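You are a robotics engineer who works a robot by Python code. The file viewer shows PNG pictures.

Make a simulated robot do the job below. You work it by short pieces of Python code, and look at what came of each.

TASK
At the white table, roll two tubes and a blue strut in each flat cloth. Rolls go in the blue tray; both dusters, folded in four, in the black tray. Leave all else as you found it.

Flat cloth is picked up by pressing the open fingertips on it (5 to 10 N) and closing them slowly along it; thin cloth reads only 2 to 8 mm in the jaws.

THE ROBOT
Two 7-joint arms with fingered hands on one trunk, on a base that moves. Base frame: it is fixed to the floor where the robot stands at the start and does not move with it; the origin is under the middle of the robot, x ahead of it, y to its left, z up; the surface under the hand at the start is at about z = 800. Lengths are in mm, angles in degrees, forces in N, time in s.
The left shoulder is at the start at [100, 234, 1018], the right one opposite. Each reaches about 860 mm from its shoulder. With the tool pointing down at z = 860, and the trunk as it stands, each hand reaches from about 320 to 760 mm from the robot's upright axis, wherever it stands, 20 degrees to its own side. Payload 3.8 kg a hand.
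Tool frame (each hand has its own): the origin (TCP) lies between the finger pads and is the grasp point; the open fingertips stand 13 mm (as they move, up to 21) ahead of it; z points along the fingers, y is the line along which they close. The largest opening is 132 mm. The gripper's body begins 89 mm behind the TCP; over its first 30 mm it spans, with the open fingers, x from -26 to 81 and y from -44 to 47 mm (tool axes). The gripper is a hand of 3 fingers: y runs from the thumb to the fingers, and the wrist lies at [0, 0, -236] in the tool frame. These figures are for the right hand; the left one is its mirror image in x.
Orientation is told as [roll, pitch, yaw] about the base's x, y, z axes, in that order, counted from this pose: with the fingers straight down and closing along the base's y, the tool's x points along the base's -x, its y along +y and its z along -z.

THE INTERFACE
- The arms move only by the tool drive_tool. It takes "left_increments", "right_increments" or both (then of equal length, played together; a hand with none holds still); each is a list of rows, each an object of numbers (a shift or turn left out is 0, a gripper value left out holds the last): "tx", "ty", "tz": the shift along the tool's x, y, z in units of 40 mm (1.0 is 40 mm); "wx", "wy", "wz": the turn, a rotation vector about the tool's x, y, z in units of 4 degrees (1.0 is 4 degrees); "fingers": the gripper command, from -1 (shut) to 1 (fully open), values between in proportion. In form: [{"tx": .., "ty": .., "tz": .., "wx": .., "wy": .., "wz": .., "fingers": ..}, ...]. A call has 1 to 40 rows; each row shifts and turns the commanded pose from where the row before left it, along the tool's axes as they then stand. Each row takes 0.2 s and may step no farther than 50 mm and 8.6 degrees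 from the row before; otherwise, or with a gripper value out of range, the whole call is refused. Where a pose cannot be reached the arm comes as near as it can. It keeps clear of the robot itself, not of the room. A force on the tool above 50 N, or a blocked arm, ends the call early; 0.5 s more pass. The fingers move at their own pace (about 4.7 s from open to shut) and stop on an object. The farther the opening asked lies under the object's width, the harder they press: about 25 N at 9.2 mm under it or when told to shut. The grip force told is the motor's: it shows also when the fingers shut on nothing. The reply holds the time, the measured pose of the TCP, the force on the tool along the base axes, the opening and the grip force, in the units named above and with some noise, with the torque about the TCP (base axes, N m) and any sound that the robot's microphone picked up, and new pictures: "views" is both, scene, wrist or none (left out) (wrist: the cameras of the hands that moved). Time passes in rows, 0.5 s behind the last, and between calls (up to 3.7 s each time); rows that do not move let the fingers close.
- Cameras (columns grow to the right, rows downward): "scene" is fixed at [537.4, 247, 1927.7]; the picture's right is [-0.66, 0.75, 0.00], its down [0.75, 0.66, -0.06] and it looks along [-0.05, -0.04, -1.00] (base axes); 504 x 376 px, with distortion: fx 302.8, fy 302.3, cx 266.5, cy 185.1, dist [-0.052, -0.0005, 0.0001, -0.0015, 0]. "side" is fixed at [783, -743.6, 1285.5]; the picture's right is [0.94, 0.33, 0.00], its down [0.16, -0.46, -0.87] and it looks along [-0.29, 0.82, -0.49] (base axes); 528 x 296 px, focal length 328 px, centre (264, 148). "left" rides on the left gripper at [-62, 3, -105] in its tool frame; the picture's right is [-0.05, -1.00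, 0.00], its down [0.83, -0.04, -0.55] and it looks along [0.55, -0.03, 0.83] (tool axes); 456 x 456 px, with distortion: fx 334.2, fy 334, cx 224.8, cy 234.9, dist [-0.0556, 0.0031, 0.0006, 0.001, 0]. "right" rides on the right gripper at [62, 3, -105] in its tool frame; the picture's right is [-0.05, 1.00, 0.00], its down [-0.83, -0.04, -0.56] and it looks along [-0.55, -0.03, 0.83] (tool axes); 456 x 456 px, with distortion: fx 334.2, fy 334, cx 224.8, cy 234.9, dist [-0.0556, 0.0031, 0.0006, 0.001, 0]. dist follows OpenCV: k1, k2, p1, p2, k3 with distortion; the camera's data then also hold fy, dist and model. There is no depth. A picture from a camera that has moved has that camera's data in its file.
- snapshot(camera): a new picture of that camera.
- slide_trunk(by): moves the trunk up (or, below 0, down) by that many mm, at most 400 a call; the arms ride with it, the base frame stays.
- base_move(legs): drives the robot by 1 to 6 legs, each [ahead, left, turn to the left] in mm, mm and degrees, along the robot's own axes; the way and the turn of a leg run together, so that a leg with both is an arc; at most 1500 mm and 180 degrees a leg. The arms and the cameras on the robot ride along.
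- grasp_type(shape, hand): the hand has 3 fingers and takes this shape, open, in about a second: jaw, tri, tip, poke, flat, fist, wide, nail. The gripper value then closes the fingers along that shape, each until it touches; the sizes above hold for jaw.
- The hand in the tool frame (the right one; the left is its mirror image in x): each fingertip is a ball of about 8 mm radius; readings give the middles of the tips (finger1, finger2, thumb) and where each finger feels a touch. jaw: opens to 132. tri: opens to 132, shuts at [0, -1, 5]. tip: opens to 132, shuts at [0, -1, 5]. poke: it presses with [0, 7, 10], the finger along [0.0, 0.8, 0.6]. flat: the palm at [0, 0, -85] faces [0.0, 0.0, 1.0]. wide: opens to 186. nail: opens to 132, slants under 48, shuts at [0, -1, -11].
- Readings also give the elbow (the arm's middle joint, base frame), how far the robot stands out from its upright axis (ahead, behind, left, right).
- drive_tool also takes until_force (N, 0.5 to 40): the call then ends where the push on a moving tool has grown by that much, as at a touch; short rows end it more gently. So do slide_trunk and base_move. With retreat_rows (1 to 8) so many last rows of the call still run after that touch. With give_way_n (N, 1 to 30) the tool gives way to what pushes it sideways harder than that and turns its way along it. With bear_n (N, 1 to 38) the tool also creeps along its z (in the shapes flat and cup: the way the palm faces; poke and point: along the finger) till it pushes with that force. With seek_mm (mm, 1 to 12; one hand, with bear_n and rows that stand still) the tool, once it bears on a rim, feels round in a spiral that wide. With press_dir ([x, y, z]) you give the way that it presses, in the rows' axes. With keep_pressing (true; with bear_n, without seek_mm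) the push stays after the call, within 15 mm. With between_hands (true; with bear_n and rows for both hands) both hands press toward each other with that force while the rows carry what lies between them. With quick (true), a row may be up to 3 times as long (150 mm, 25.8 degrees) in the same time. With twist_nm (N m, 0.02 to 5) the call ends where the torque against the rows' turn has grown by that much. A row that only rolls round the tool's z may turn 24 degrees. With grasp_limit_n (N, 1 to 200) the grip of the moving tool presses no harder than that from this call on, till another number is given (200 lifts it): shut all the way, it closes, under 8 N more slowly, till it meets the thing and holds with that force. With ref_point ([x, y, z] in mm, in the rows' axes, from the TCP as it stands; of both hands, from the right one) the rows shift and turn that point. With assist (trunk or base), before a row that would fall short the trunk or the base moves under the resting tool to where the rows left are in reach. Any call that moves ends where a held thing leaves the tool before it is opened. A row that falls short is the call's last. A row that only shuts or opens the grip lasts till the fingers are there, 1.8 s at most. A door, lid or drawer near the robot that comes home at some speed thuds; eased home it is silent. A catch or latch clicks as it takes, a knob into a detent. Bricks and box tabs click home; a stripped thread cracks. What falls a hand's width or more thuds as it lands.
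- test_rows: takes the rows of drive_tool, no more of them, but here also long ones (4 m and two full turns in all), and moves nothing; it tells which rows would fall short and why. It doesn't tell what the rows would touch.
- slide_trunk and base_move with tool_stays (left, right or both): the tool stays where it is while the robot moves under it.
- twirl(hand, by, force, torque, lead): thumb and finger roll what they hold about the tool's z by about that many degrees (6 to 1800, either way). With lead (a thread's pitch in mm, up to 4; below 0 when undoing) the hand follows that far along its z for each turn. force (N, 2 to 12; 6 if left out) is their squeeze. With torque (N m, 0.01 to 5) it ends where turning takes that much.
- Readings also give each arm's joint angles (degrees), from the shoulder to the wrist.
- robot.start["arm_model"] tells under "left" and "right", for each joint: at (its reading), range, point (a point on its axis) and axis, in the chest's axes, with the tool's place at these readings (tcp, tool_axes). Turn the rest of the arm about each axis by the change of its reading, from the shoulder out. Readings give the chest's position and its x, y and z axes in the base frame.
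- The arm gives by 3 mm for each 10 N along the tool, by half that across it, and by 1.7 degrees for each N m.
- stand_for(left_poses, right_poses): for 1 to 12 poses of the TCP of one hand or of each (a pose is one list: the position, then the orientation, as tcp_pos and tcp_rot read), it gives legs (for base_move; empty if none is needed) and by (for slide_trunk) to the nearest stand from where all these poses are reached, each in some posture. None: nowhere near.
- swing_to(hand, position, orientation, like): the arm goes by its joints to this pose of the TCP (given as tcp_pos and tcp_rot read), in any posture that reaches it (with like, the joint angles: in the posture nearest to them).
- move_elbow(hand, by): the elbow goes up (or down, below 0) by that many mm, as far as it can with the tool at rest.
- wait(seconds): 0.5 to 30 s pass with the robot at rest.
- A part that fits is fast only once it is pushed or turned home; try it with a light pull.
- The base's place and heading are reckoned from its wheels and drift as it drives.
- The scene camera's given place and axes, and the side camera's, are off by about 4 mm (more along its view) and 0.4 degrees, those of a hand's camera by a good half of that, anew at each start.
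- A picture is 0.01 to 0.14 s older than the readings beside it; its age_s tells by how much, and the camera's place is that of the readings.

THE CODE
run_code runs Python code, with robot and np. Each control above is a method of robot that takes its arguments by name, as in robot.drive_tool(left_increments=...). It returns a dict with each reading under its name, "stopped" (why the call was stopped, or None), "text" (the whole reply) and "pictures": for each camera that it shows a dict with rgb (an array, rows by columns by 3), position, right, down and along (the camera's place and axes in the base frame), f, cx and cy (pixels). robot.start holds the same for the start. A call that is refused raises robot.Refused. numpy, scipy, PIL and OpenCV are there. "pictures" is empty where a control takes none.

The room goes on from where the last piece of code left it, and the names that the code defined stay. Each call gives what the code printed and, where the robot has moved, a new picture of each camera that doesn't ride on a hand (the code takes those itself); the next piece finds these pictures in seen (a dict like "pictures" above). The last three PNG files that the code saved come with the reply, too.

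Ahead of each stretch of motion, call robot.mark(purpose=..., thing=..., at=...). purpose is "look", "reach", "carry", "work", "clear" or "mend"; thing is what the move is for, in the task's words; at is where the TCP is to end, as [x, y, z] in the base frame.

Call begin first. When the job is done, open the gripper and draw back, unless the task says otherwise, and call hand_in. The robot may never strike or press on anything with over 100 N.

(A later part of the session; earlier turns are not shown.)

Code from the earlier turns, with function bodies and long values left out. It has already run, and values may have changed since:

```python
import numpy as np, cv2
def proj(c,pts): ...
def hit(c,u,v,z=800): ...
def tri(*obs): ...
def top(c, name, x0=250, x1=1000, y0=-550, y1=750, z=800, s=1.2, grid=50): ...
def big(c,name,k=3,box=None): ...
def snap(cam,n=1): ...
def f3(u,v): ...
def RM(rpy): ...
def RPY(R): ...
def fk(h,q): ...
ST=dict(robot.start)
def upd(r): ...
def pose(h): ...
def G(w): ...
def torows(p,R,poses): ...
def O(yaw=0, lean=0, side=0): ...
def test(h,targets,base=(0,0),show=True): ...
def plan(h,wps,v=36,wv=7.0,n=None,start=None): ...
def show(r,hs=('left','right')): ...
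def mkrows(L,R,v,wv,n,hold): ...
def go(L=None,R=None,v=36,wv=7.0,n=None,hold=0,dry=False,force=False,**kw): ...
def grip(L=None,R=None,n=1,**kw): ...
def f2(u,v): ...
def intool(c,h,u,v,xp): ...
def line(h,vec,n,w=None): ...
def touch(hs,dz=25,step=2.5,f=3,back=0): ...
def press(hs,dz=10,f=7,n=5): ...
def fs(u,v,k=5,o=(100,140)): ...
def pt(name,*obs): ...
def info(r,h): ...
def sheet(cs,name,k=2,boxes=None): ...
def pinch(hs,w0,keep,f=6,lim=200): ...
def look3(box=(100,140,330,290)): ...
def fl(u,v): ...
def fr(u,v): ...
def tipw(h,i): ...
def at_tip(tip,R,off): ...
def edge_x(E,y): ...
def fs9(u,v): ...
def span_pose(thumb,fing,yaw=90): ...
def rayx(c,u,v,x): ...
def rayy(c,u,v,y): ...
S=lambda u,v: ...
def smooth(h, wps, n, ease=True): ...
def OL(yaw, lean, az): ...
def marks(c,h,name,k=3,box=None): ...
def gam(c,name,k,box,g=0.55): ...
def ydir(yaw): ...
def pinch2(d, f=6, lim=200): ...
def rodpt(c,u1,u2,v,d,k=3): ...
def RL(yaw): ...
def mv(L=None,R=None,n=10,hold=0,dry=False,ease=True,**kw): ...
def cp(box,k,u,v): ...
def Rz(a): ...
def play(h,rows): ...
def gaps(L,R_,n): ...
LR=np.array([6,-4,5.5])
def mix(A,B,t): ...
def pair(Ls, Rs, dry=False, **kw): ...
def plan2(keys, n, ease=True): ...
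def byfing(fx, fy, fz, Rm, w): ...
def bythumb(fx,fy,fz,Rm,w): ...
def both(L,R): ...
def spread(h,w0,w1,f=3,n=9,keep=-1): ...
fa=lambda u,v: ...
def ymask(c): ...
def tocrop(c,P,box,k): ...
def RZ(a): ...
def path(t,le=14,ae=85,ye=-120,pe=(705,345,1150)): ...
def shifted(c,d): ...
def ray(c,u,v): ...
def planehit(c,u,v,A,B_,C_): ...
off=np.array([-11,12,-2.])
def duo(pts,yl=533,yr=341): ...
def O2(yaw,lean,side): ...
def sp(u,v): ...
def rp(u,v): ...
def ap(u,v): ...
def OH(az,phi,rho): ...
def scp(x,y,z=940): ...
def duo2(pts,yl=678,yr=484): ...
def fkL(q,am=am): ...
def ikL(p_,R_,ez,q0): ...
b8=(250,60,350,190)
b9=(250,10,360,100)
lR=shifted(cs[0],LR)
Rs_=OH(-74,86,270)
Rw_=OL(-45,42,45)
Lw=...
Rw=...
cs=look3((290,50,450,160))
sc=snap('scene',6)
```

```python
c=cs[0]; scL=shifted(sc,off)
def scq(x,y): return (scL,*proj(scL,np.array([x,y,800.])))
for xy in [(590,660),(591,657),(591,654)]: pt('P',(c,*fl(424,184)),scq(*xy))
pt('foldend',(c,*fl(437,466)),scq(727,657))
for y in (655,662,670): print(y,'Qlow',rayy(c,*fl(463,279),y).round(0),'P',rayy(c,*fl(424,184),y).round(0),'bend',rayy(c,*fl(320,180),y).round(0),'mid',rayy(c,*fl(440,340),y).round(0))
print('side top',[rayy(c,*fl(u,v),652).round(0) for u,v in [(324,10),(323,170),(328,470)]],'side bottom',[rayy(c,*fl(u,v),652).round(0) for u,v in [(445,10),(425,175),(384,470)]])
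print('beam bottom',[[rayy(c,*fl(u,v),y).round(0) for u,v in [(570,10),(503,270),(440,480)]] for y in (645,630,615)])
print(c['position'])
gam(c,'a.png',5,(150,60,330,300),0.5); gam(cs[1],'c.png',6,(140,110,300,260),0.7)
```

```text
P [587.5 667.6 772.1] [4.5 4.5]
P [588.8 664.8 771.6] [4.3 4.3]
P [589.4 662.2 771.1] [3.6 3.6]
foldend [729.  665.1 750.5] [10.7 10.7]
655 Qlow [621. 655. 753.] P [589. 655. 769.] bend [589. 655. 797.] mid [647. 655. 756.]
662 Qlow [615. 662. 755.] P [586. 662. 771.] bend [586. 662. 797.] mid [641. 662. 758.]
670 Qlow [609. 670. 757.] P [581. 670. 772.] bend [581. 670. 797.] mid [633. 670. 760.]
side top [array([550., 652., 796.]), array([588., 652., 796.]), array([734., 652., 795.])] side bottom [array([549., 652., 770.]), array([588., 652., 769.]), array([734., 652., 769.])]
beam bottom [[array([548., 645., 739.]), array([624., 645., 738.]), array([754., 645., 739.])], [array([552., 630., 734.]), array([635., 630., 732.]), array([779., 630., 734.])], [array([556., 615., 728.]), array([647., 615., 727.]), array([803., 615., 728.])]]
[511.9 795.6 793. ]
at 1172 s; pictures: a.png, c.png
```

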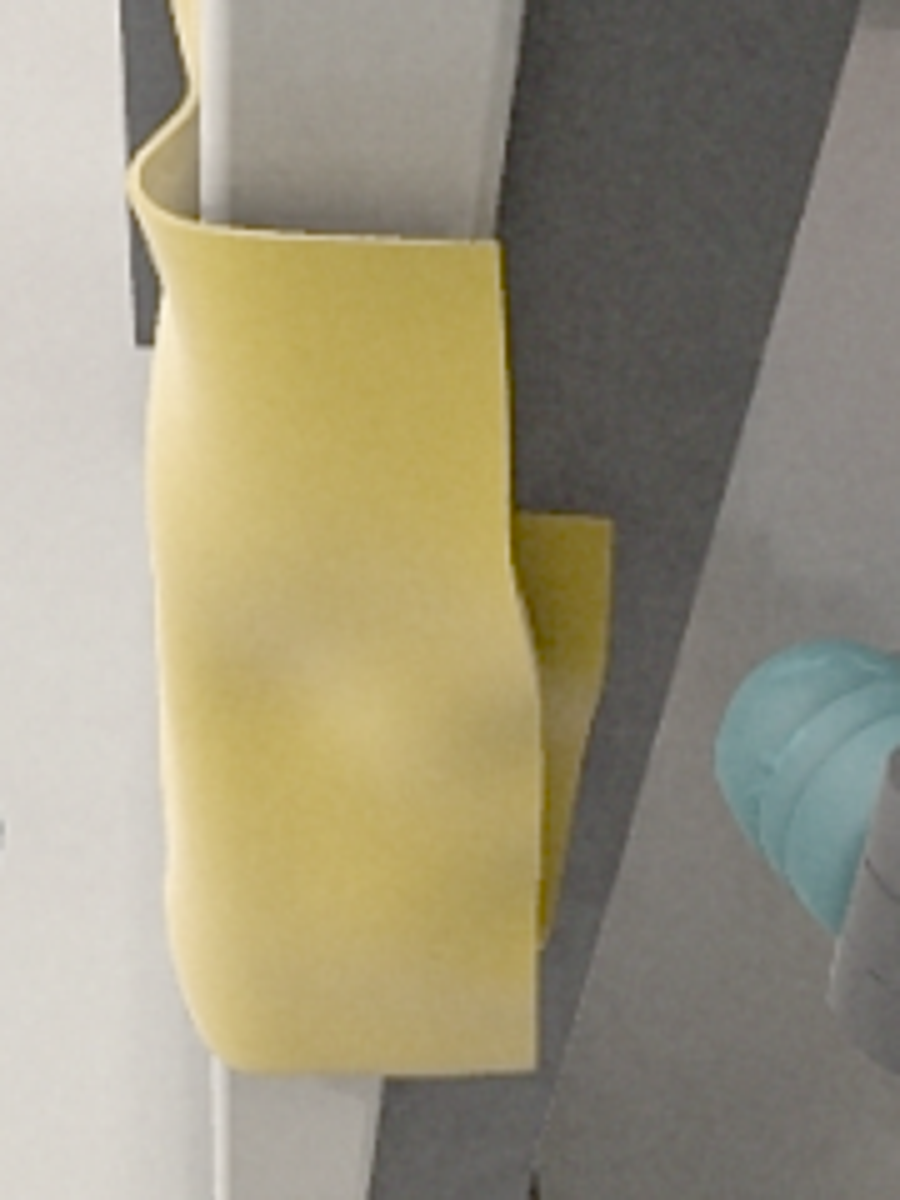

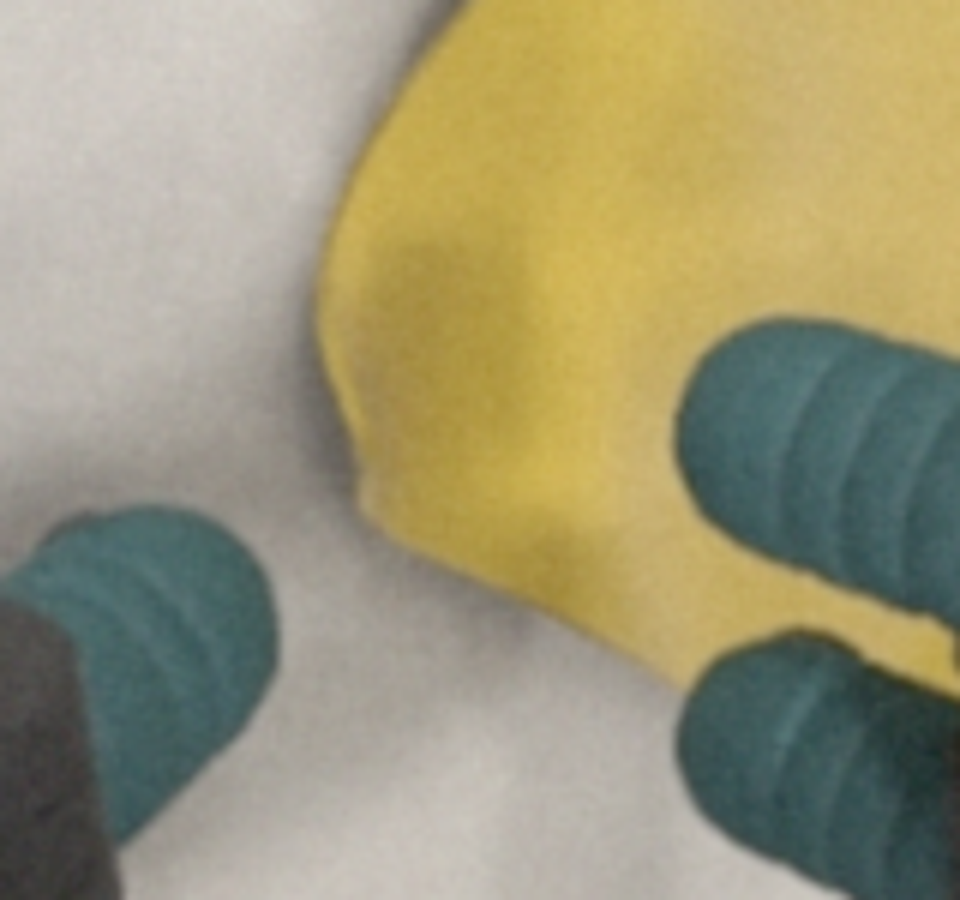

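```python
for z in (809,813,817,821): print(hit(cs[1],*cp((140,110,300,260),6,362,510),z).round(1))
print('edges',hit(cs[1],*cp((140,110,300,260),6,318,300),808).round(0),hit(cs[1],*cp((140,110,300,260),6,560,620),807).round(0))
print('corner',rayy(c,*fl(330,620),648).round(0))
for y in (648,638,628,618,608): print('leg far edge',rayy(c,*fl(374,582),y).round(0),'leg near',rayy(c,*fl(437,520),y).round(0),rayy(c,*fl(424,556),y).round(0))
gam(c,'a.png',5,(170,240,330,390),0.4); print(tipw('right',2))
```

```text
[616.7 449.2 809. ]
[612.9 448.9 813. ]
[609.1 448.6 817. ]
[605.3 448.3 821. ]
edges [604. 460. 808.] [645. 451. 807.]
corner [950. 648. 795.]
leg far edge [877. 648. 765.] leg near [791. 648. 736.] [837. 648. 737.]
leg far edge [902. 638. 763.] leg near [810. 638. 732.] [860. 638. 733.]
leg far edge [926. 628. 762.] leg near [829. 628. 728.] [882. 628. 729.]
leg far edge [951. 618. 760.] leg near [848. 618. 724.] [904. 618. 725.]
leg far edge [976. 608. 758.] leg near [867. 608. 720.] [926. 608. 722.]
[597.67946819 436.51745296 819.91330912]
at 1172 s; pictures: a.png
```

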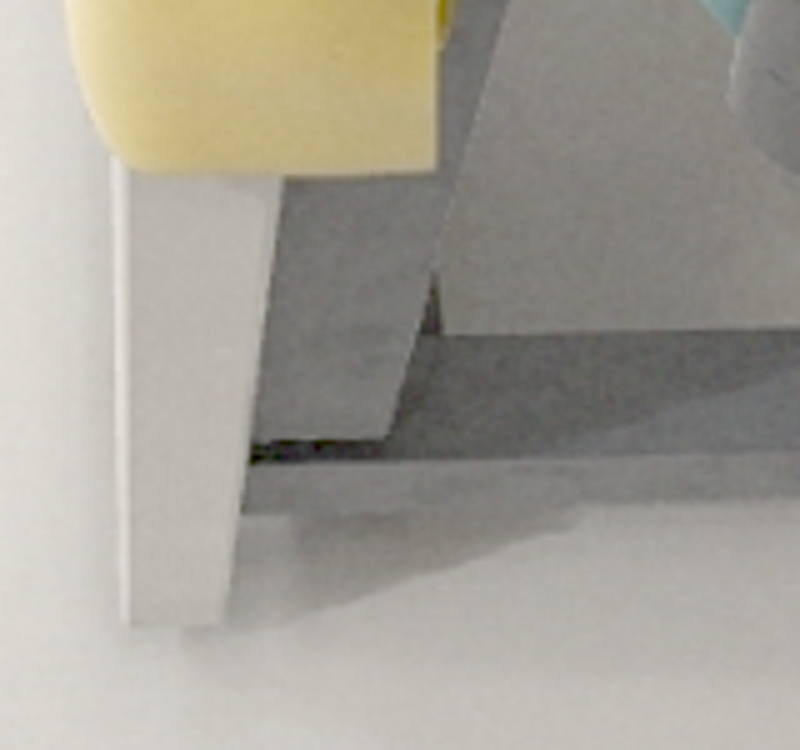

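```python
Rs_=OH(-78,86,270)
wp=[bythumb(622,685,740,Rs_,62),bythumb(633,660,740,Rs_,64),bythumb(634,650,742,Rs_,64)]
r=mv(L=wp,n=7,until_force=4); print(r['stopped'],tipw('left',2))
if not r['stopped']:
    wp=[bythumb(634,650,749,Rs_,62),bythumb(634,661,754,Rs_,56),bythumb(634,673,763,Rs_,48),bythumb(634,682,775,Rs_,40),bythumb(634,686,788,Rs_,34)]
    r=mv(L=wp,n=12,hold=2); print(tipw('left',2))
cs=look3((290,50,450,160)); 
sc=snap('scene',6); top(shifted(sc,off),'b.png',520,820,420,760,800,3.2,50)
```

```text
left p [632.8, 650.3, 782.9] rot [86.2, 0.1, -168.2] F [-0.3, -0.1, 0.8] w 63.4 gf 0.1 q [40, 82, -32, 76, -3, 77, 64]
  > left joints allow a turn about the tool's z of: [270.0, -120.0]
None [633.24260789 649.51226406 741.55240551]
left p [634.0, 687.9, 814.3] rot [85.9, -0.1, -167.9] F [-0.2, -0.2, 0.9] w 33.0 gf 0.0 q [40, 86, -30, 71, -1, 82, 67]
  > left joints allow a turn about the tool's z of: [280.0, -110.0]
[634.04255613 686.05053354 787.90307475]
at 1179 s; pictures: scene, side, a.png, c.png, b.png
```

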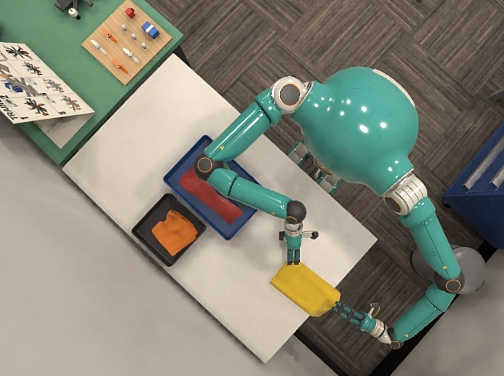

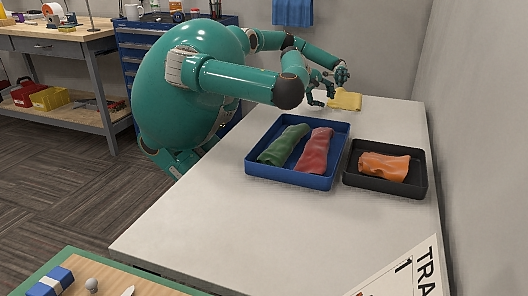

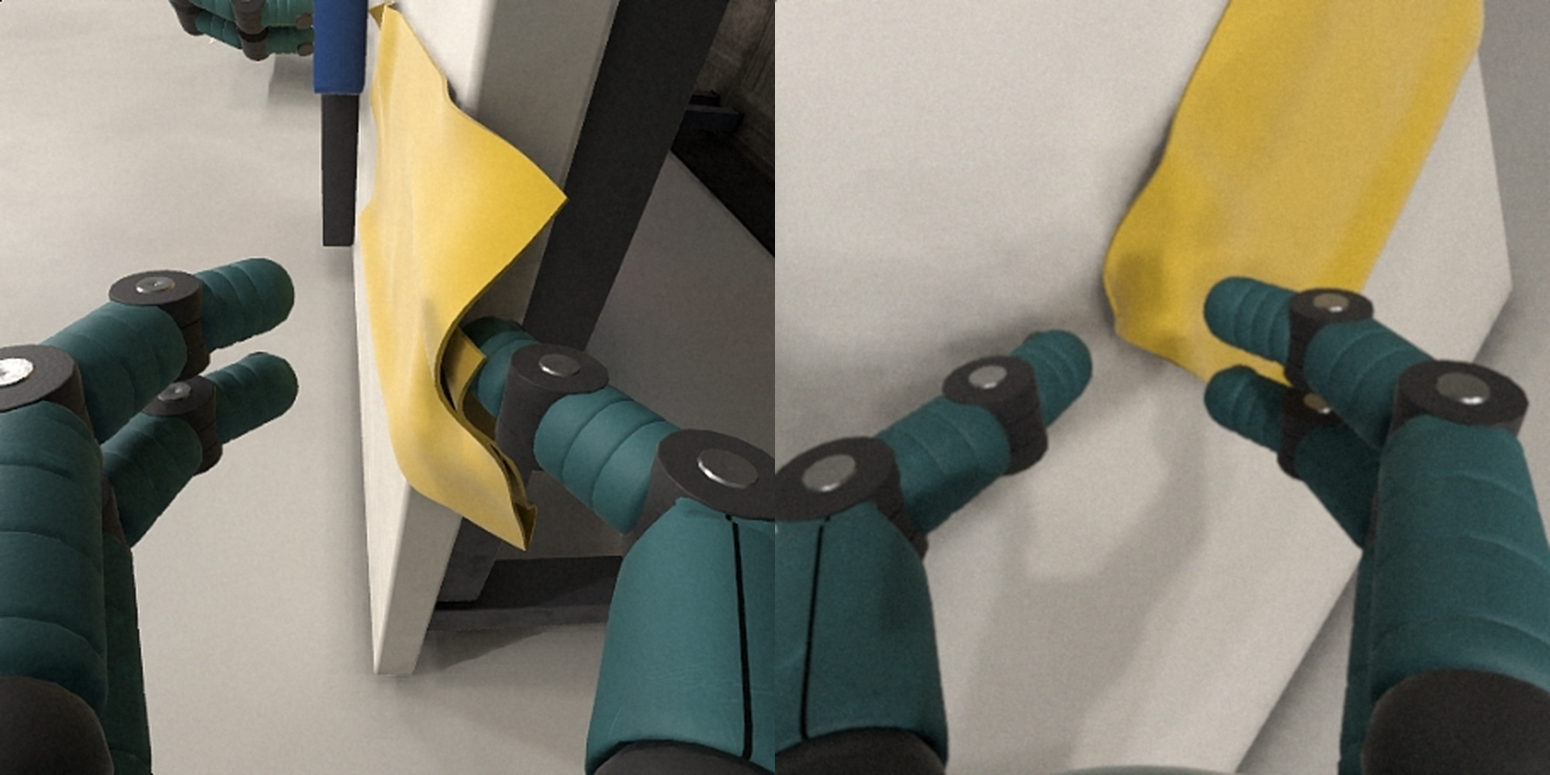

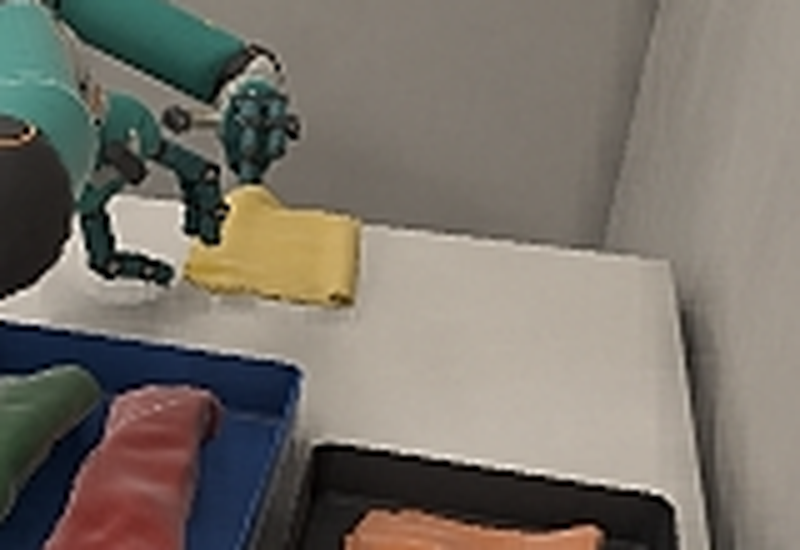

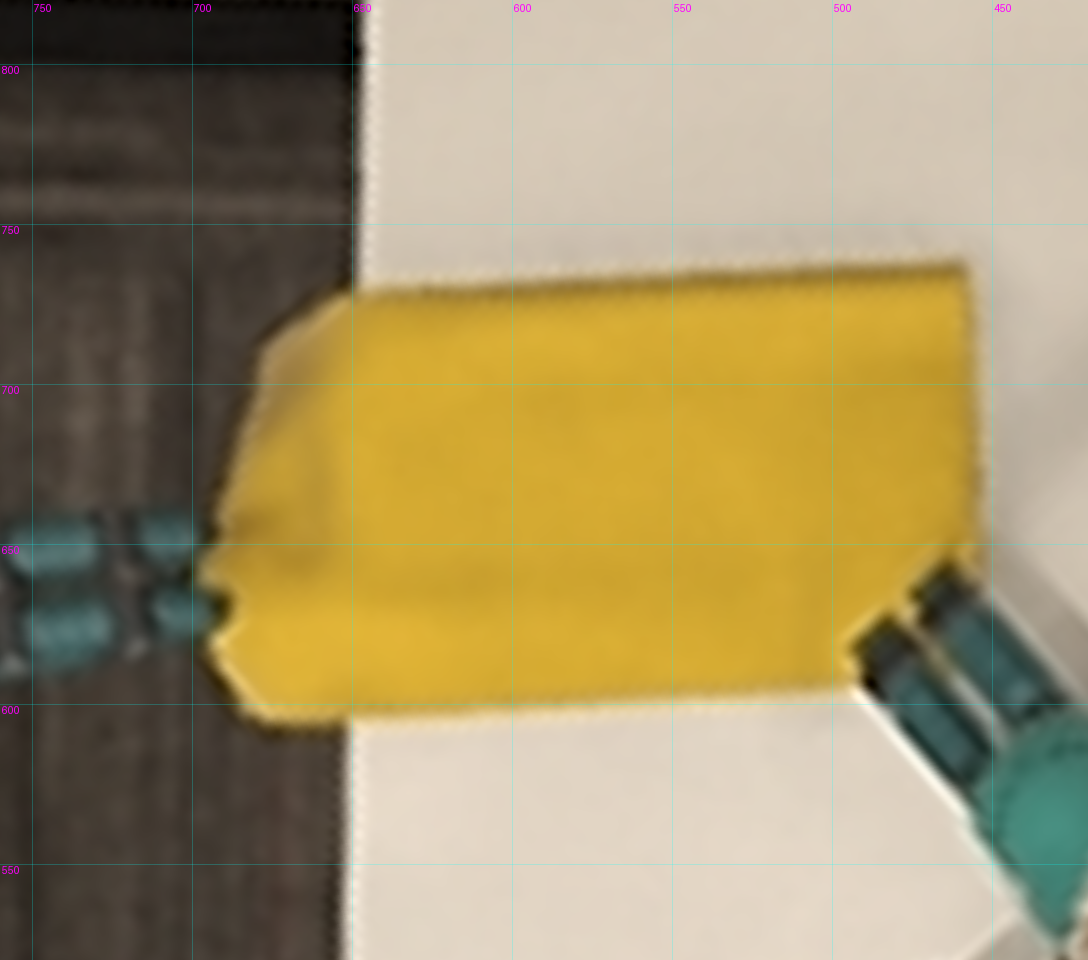

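```python
Rw_=OL(-43,43,47)
r=mv(L=[bythumb(623,678,789,Rs_,30),bythumb(611,671,790,Rs_,26)],
     R=[bythumb(602,439,814.5,Rw_,26),bythumb(608,445,815,Rw_,26),bythumb(614,452,817,Rw_,26)],n=9,hold=2); print(tipw('left',2),tipw('right',2))
cs=look3((290,50,450,160)); 
sc=snap('scene',6); top(shifted(sc,off),'b.png',520,820,420,760,800,3.2,50)
```

```text
left p [610.7, 674.2, 812.1] rot [85.9, -0.1, -167.8] F [-0.3, 0.0, 0.9] w 26.9 gf 0.1 q [34, 90, -30, 79, 4, 79, 62]
right p [622.6, 461.5, 834.9] rot [42.8, 0.3, -43.1] F [0.8, 0.5, 0.8] w 24.8 gf 0.1 q [113, 36, -72, 116, 49, -72, 64]
  > left joints allow a turn about the tool's z of: [280.0, -120.0]
  > right joints allow a turn about the tool's z of: [180.0, -300.0]
[611.25116829 671.94123839 789.97706598] [613.81408201 452.10309596 816.85406308]
at 1181 s; pictures: scene, side, a.png, c.png, b.png
```

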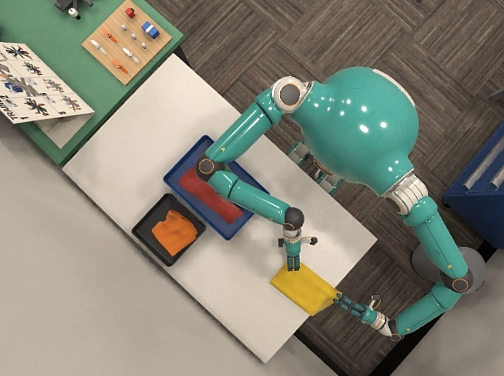

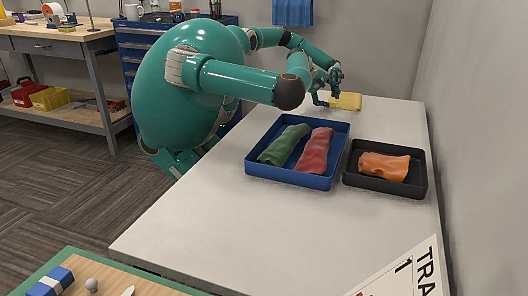

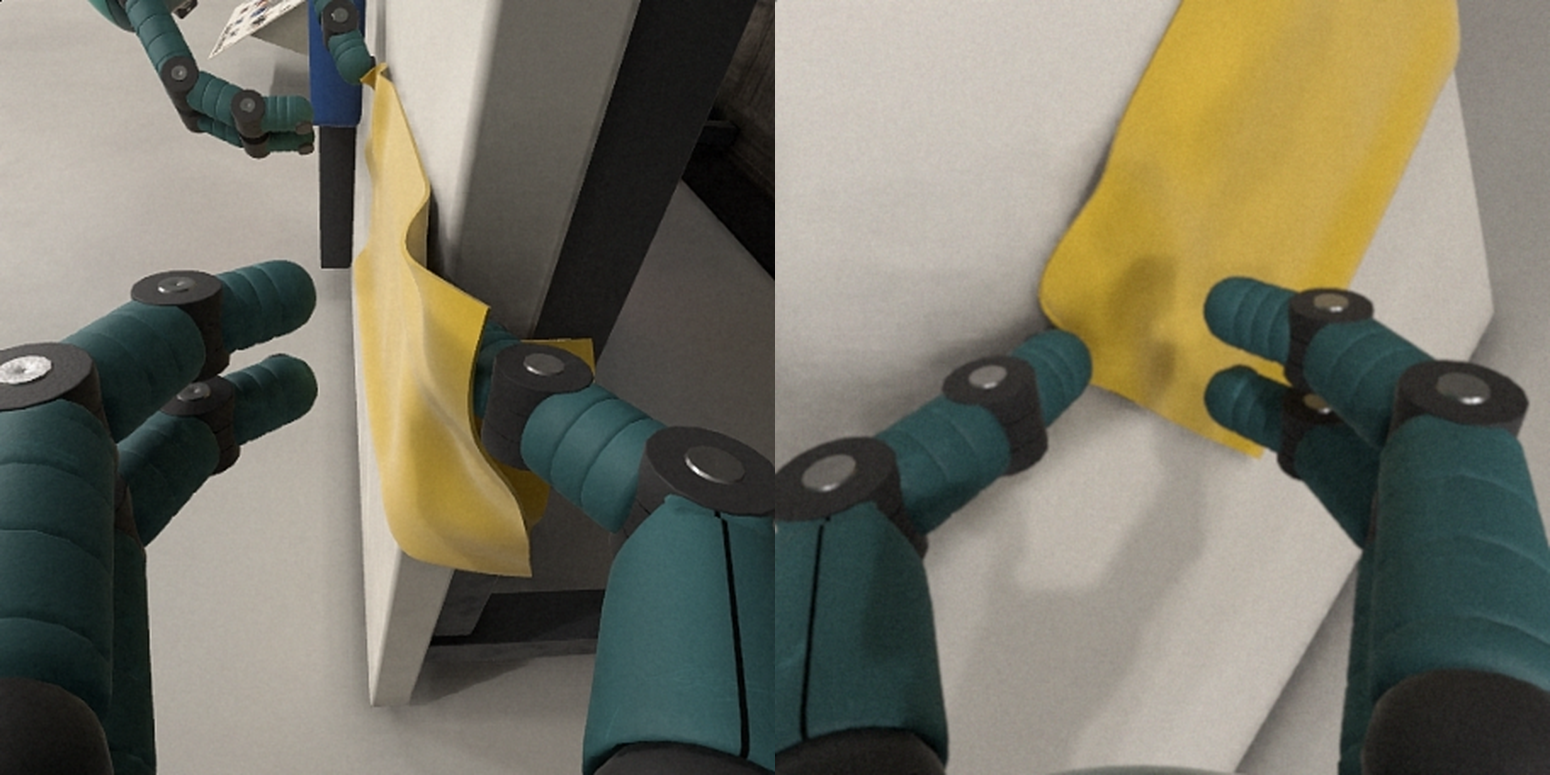

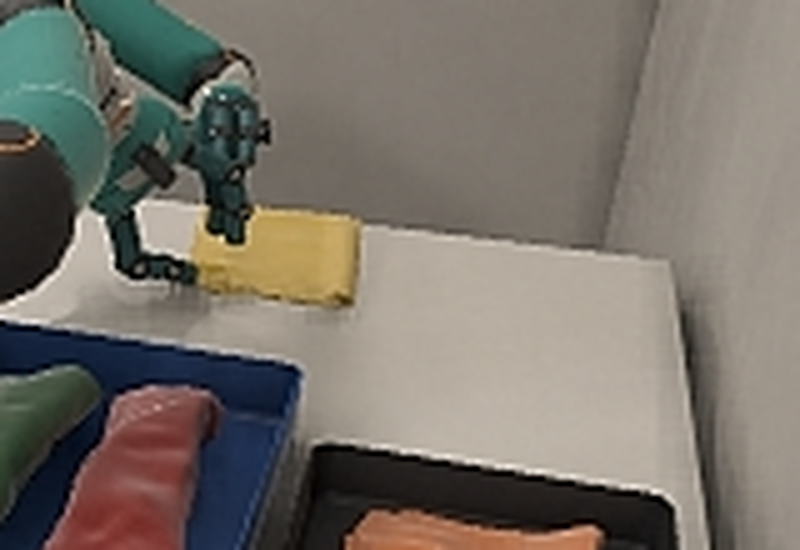

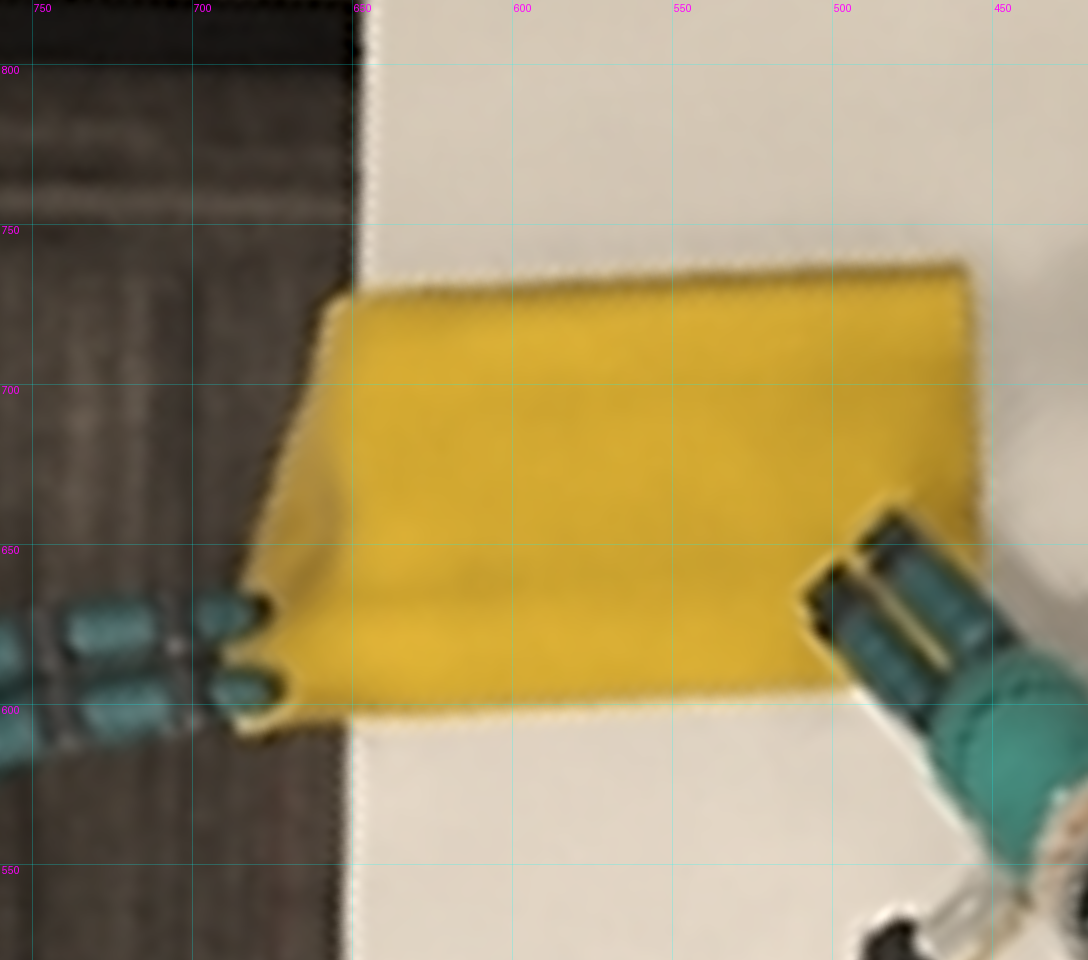

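```python
r=upd(robot.drive_tool(left_increments=[dict(fingers=-1,ty=-1.8/40,tz=0.5/40)]*5+[dict()]*3)); show(r,['left']); print(r['left_fingertips'])
cs=look3((290,50,450,160)); gam(snap('left',3),'b.png',10,(170,0,250,110),0.7); gam(snap('right',3),'c.png',7,(120,130,250,260),0.7)
```

```text
left p [611.1, 671.7, 803.1] rot [85.9, -0.1, -167.9] F [-0.2, 0.0, 1.0] w 0.0 gf 25.1 q [35, 88, -30, 79, 3, 78, 62]
  > left joints allow a turn about the tool's z of: [280.0, -120.0]
[[-11.7, 3.3, 5.4], [11.6, 1.9, 5.7], [0.6, -6.2, 5.2]]
at 1184 s; pictures: scene, side, a.png, b.png, c.png
```

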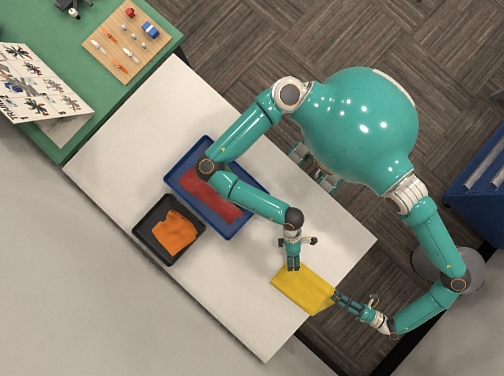

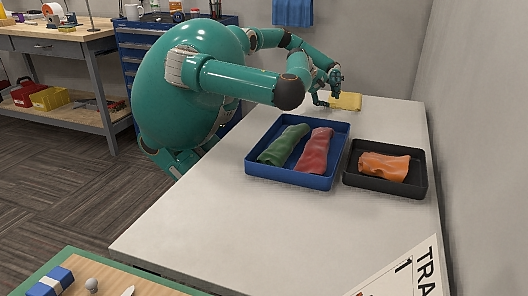

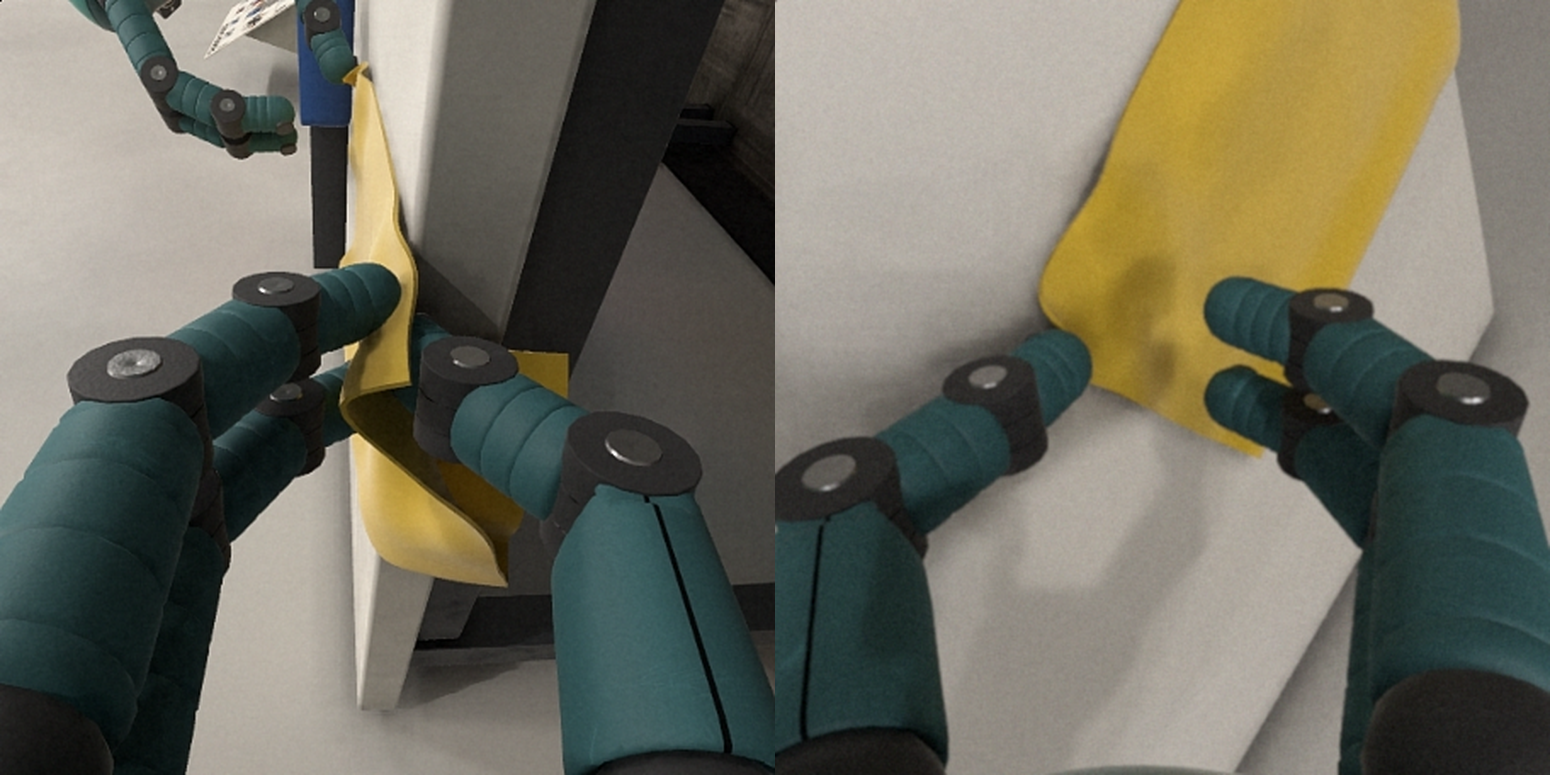

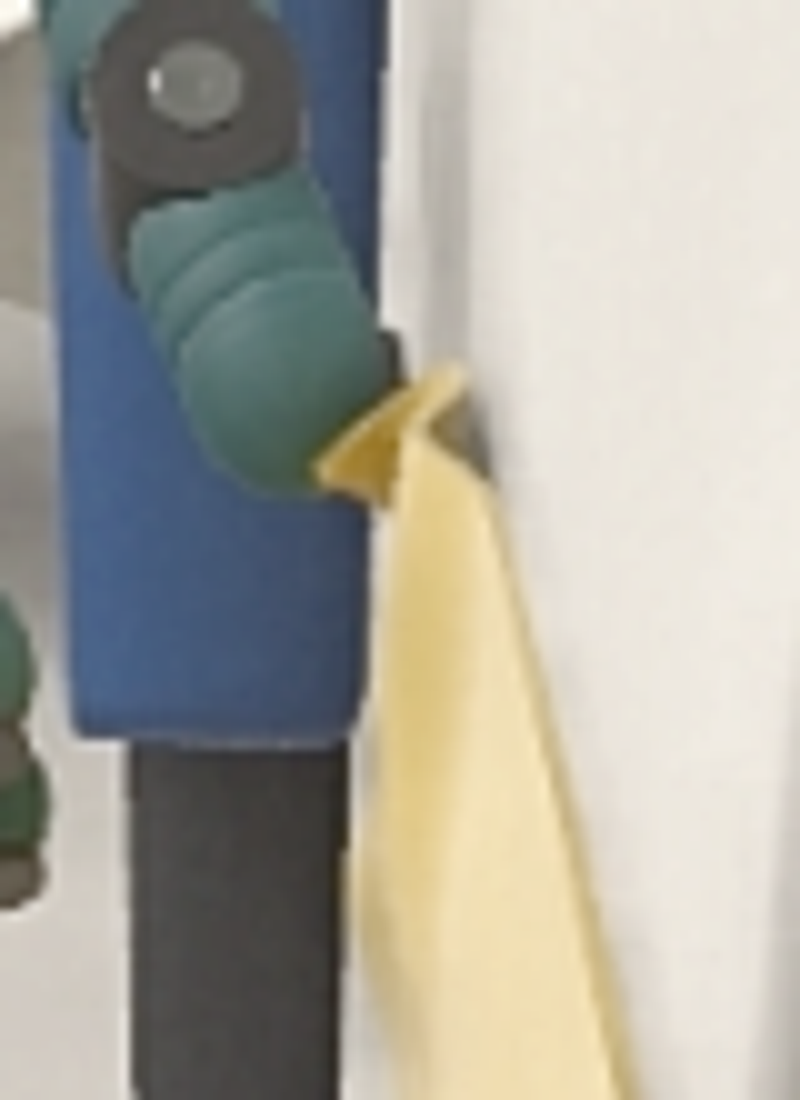

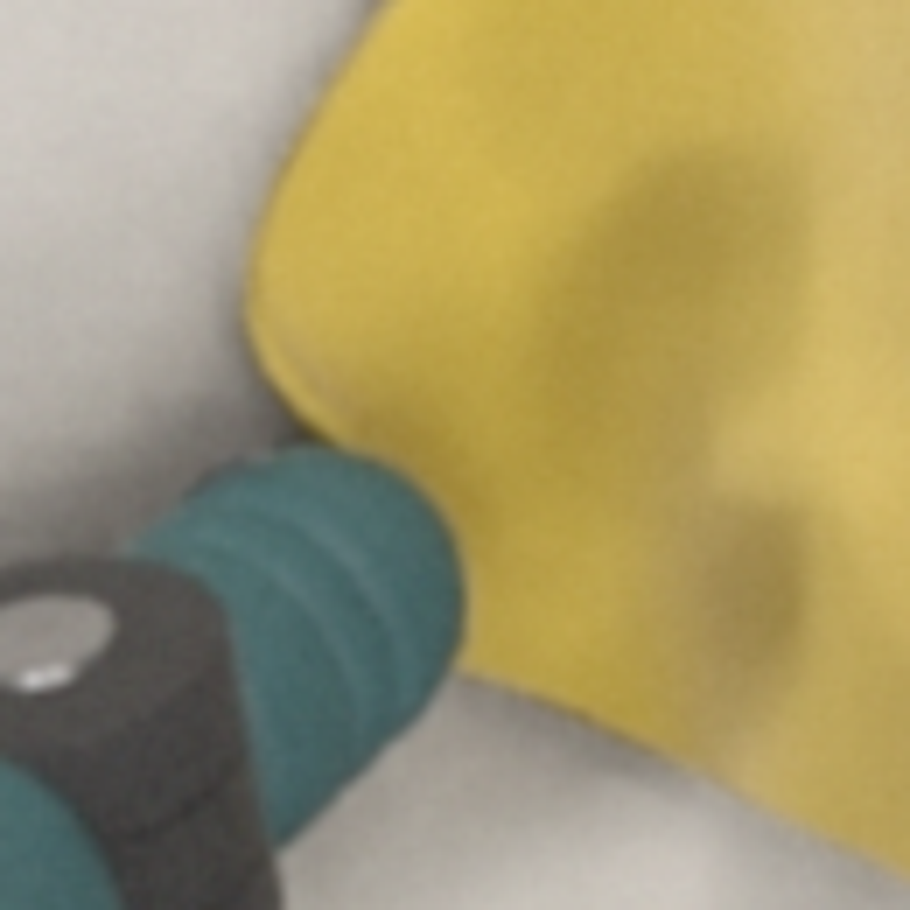

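```python
Rv=RZ(-43)@O(0,0,1.5)
r=mv(R=[bythumb(607,444,819,OL(-43,30,47),26),bythumb(604,441,820,OL(-43,12,47),27),bythumb(604.5,441.5,817,Rv,28)],n=8)
print(tipw('right',0),tipw('right',1),tipw('right',2))
r=press(['right'],dz=4,f=4,n=4)
cs=look3((290,50,450,160)); gam(snap('left',3),'b.png',8,(150,0,260,120),0.7); print(tipw('right',0),tipw('right',1),tipw('right',2))
```

```text
right p [620.3, 458.1, 821.7] rot [1.6, 0.0, -43.1] F [0.5, 0.4, -0.3] w 26.5 gf 0.0 q [125, 18, -72, 75, 90, -93, 38]
  > right joints allow a turn about the tool's z of: [130.0, -210.0]
[626.97074859 482.20560688 816.31661536] [643.46467671 466.46264073 817.21068014] [604.39214018 441.39319874 816.65393348]
right p [620.5, 458.4, 818.5] rot [1.8, 0.0, -43.2] F [0.6, 0.1, 3.9] w 27.7 gf 0.1 q [124, 18, -72, 76, 90, -92, 38]
  > right joints allow a turn about the tool's z of: [130.0, -210.0]
None
[626.37157549 482.18243102 813.86852332] [643.68987281 466.73352402 814.08727109] [604.57515941 441.73393117 813.37344152]
at 1187 s; pictures: scene, side, a.png, c.png, b.png
```

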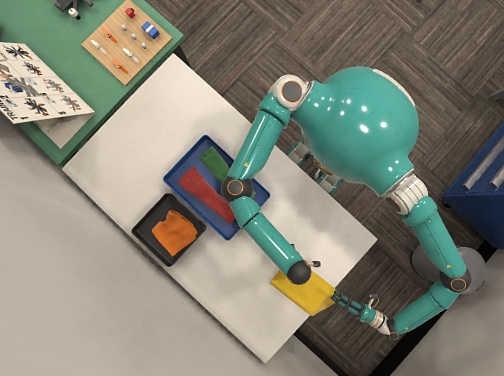

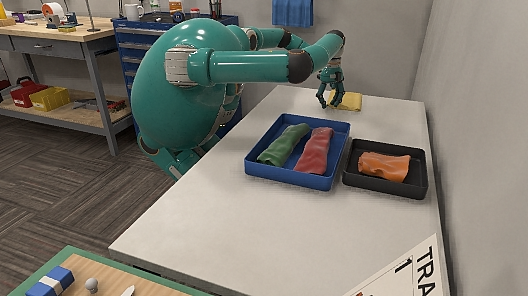

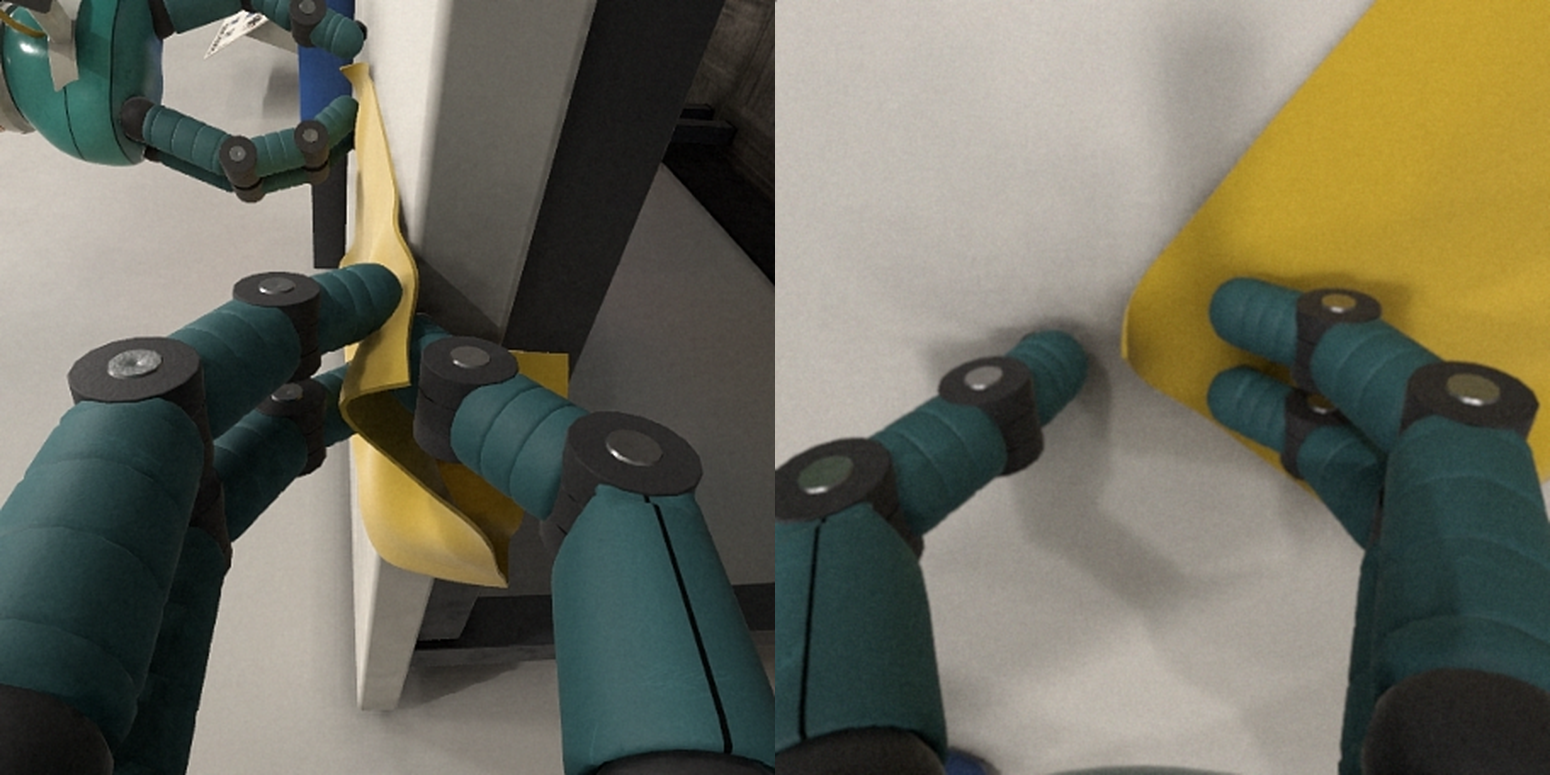

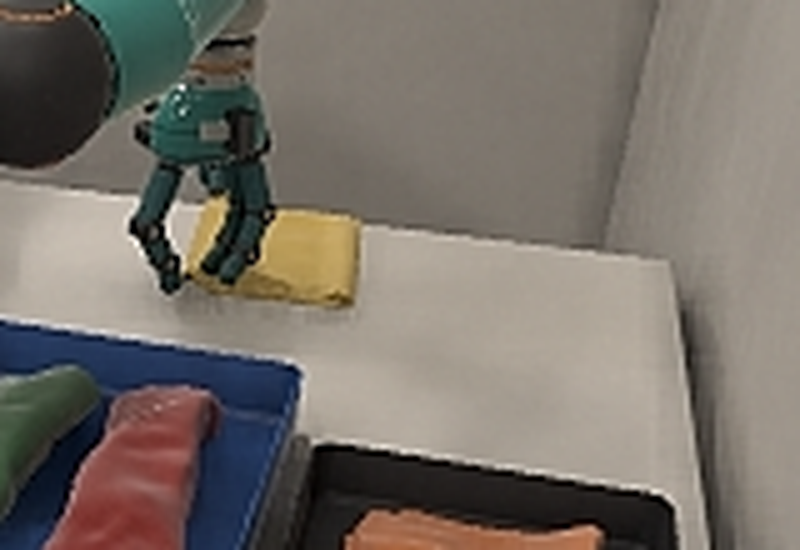

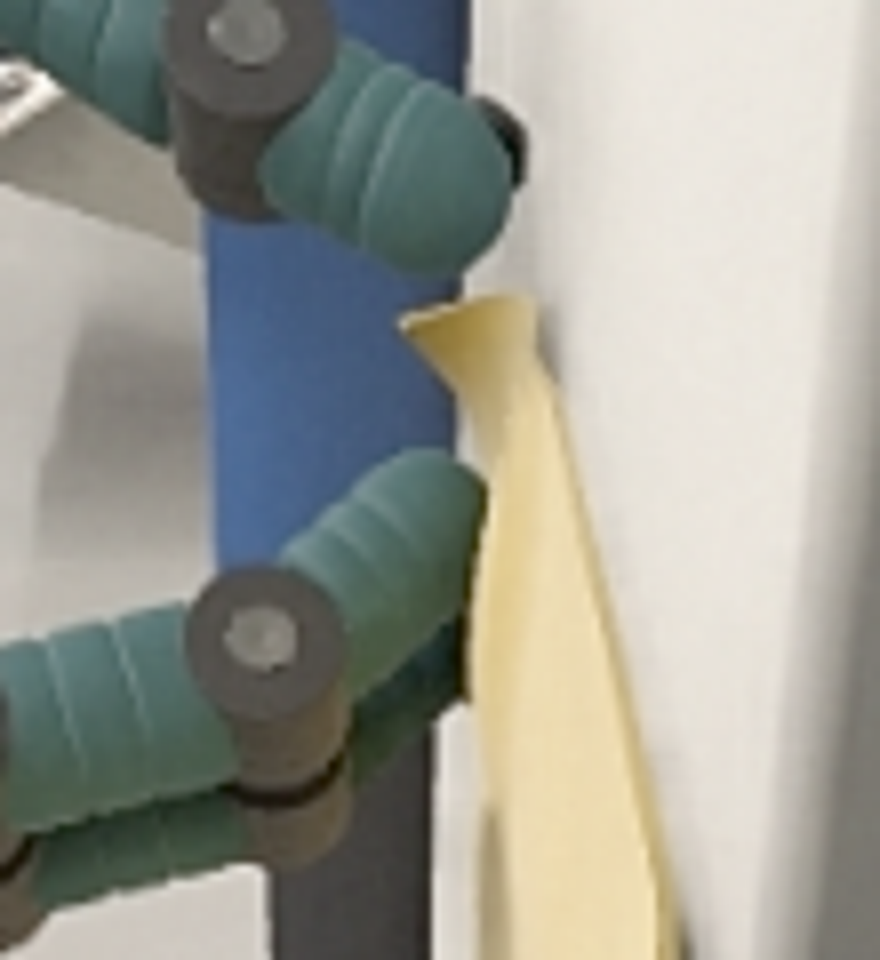

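```python
r=pinch(['right'],28,1,f=4)
cs=look3((290,50,450,160)); gam(snap('right',3),'b.png',6,(140,120,300,280),0.7)
```

```text
right p [628.6, 468.1, 819.1] rot [1.8, 0.1, -43.1] F [-0.6, 0.9, 2.4] w 0.0 gf 25.5 q [125, 16, -72, 71, 90, -92, 35]
  > right joints allow a turn about the tool's z of: [130.0, -200.0]
   tips [[12.5, 4.2, 5.7], [-11.6, 3.1, 5.1], [0.4, -2.8, 4.9]] touch None t 1189.4
at 1190 s; pictures: scene, side, a.png, c.png, b.png
```

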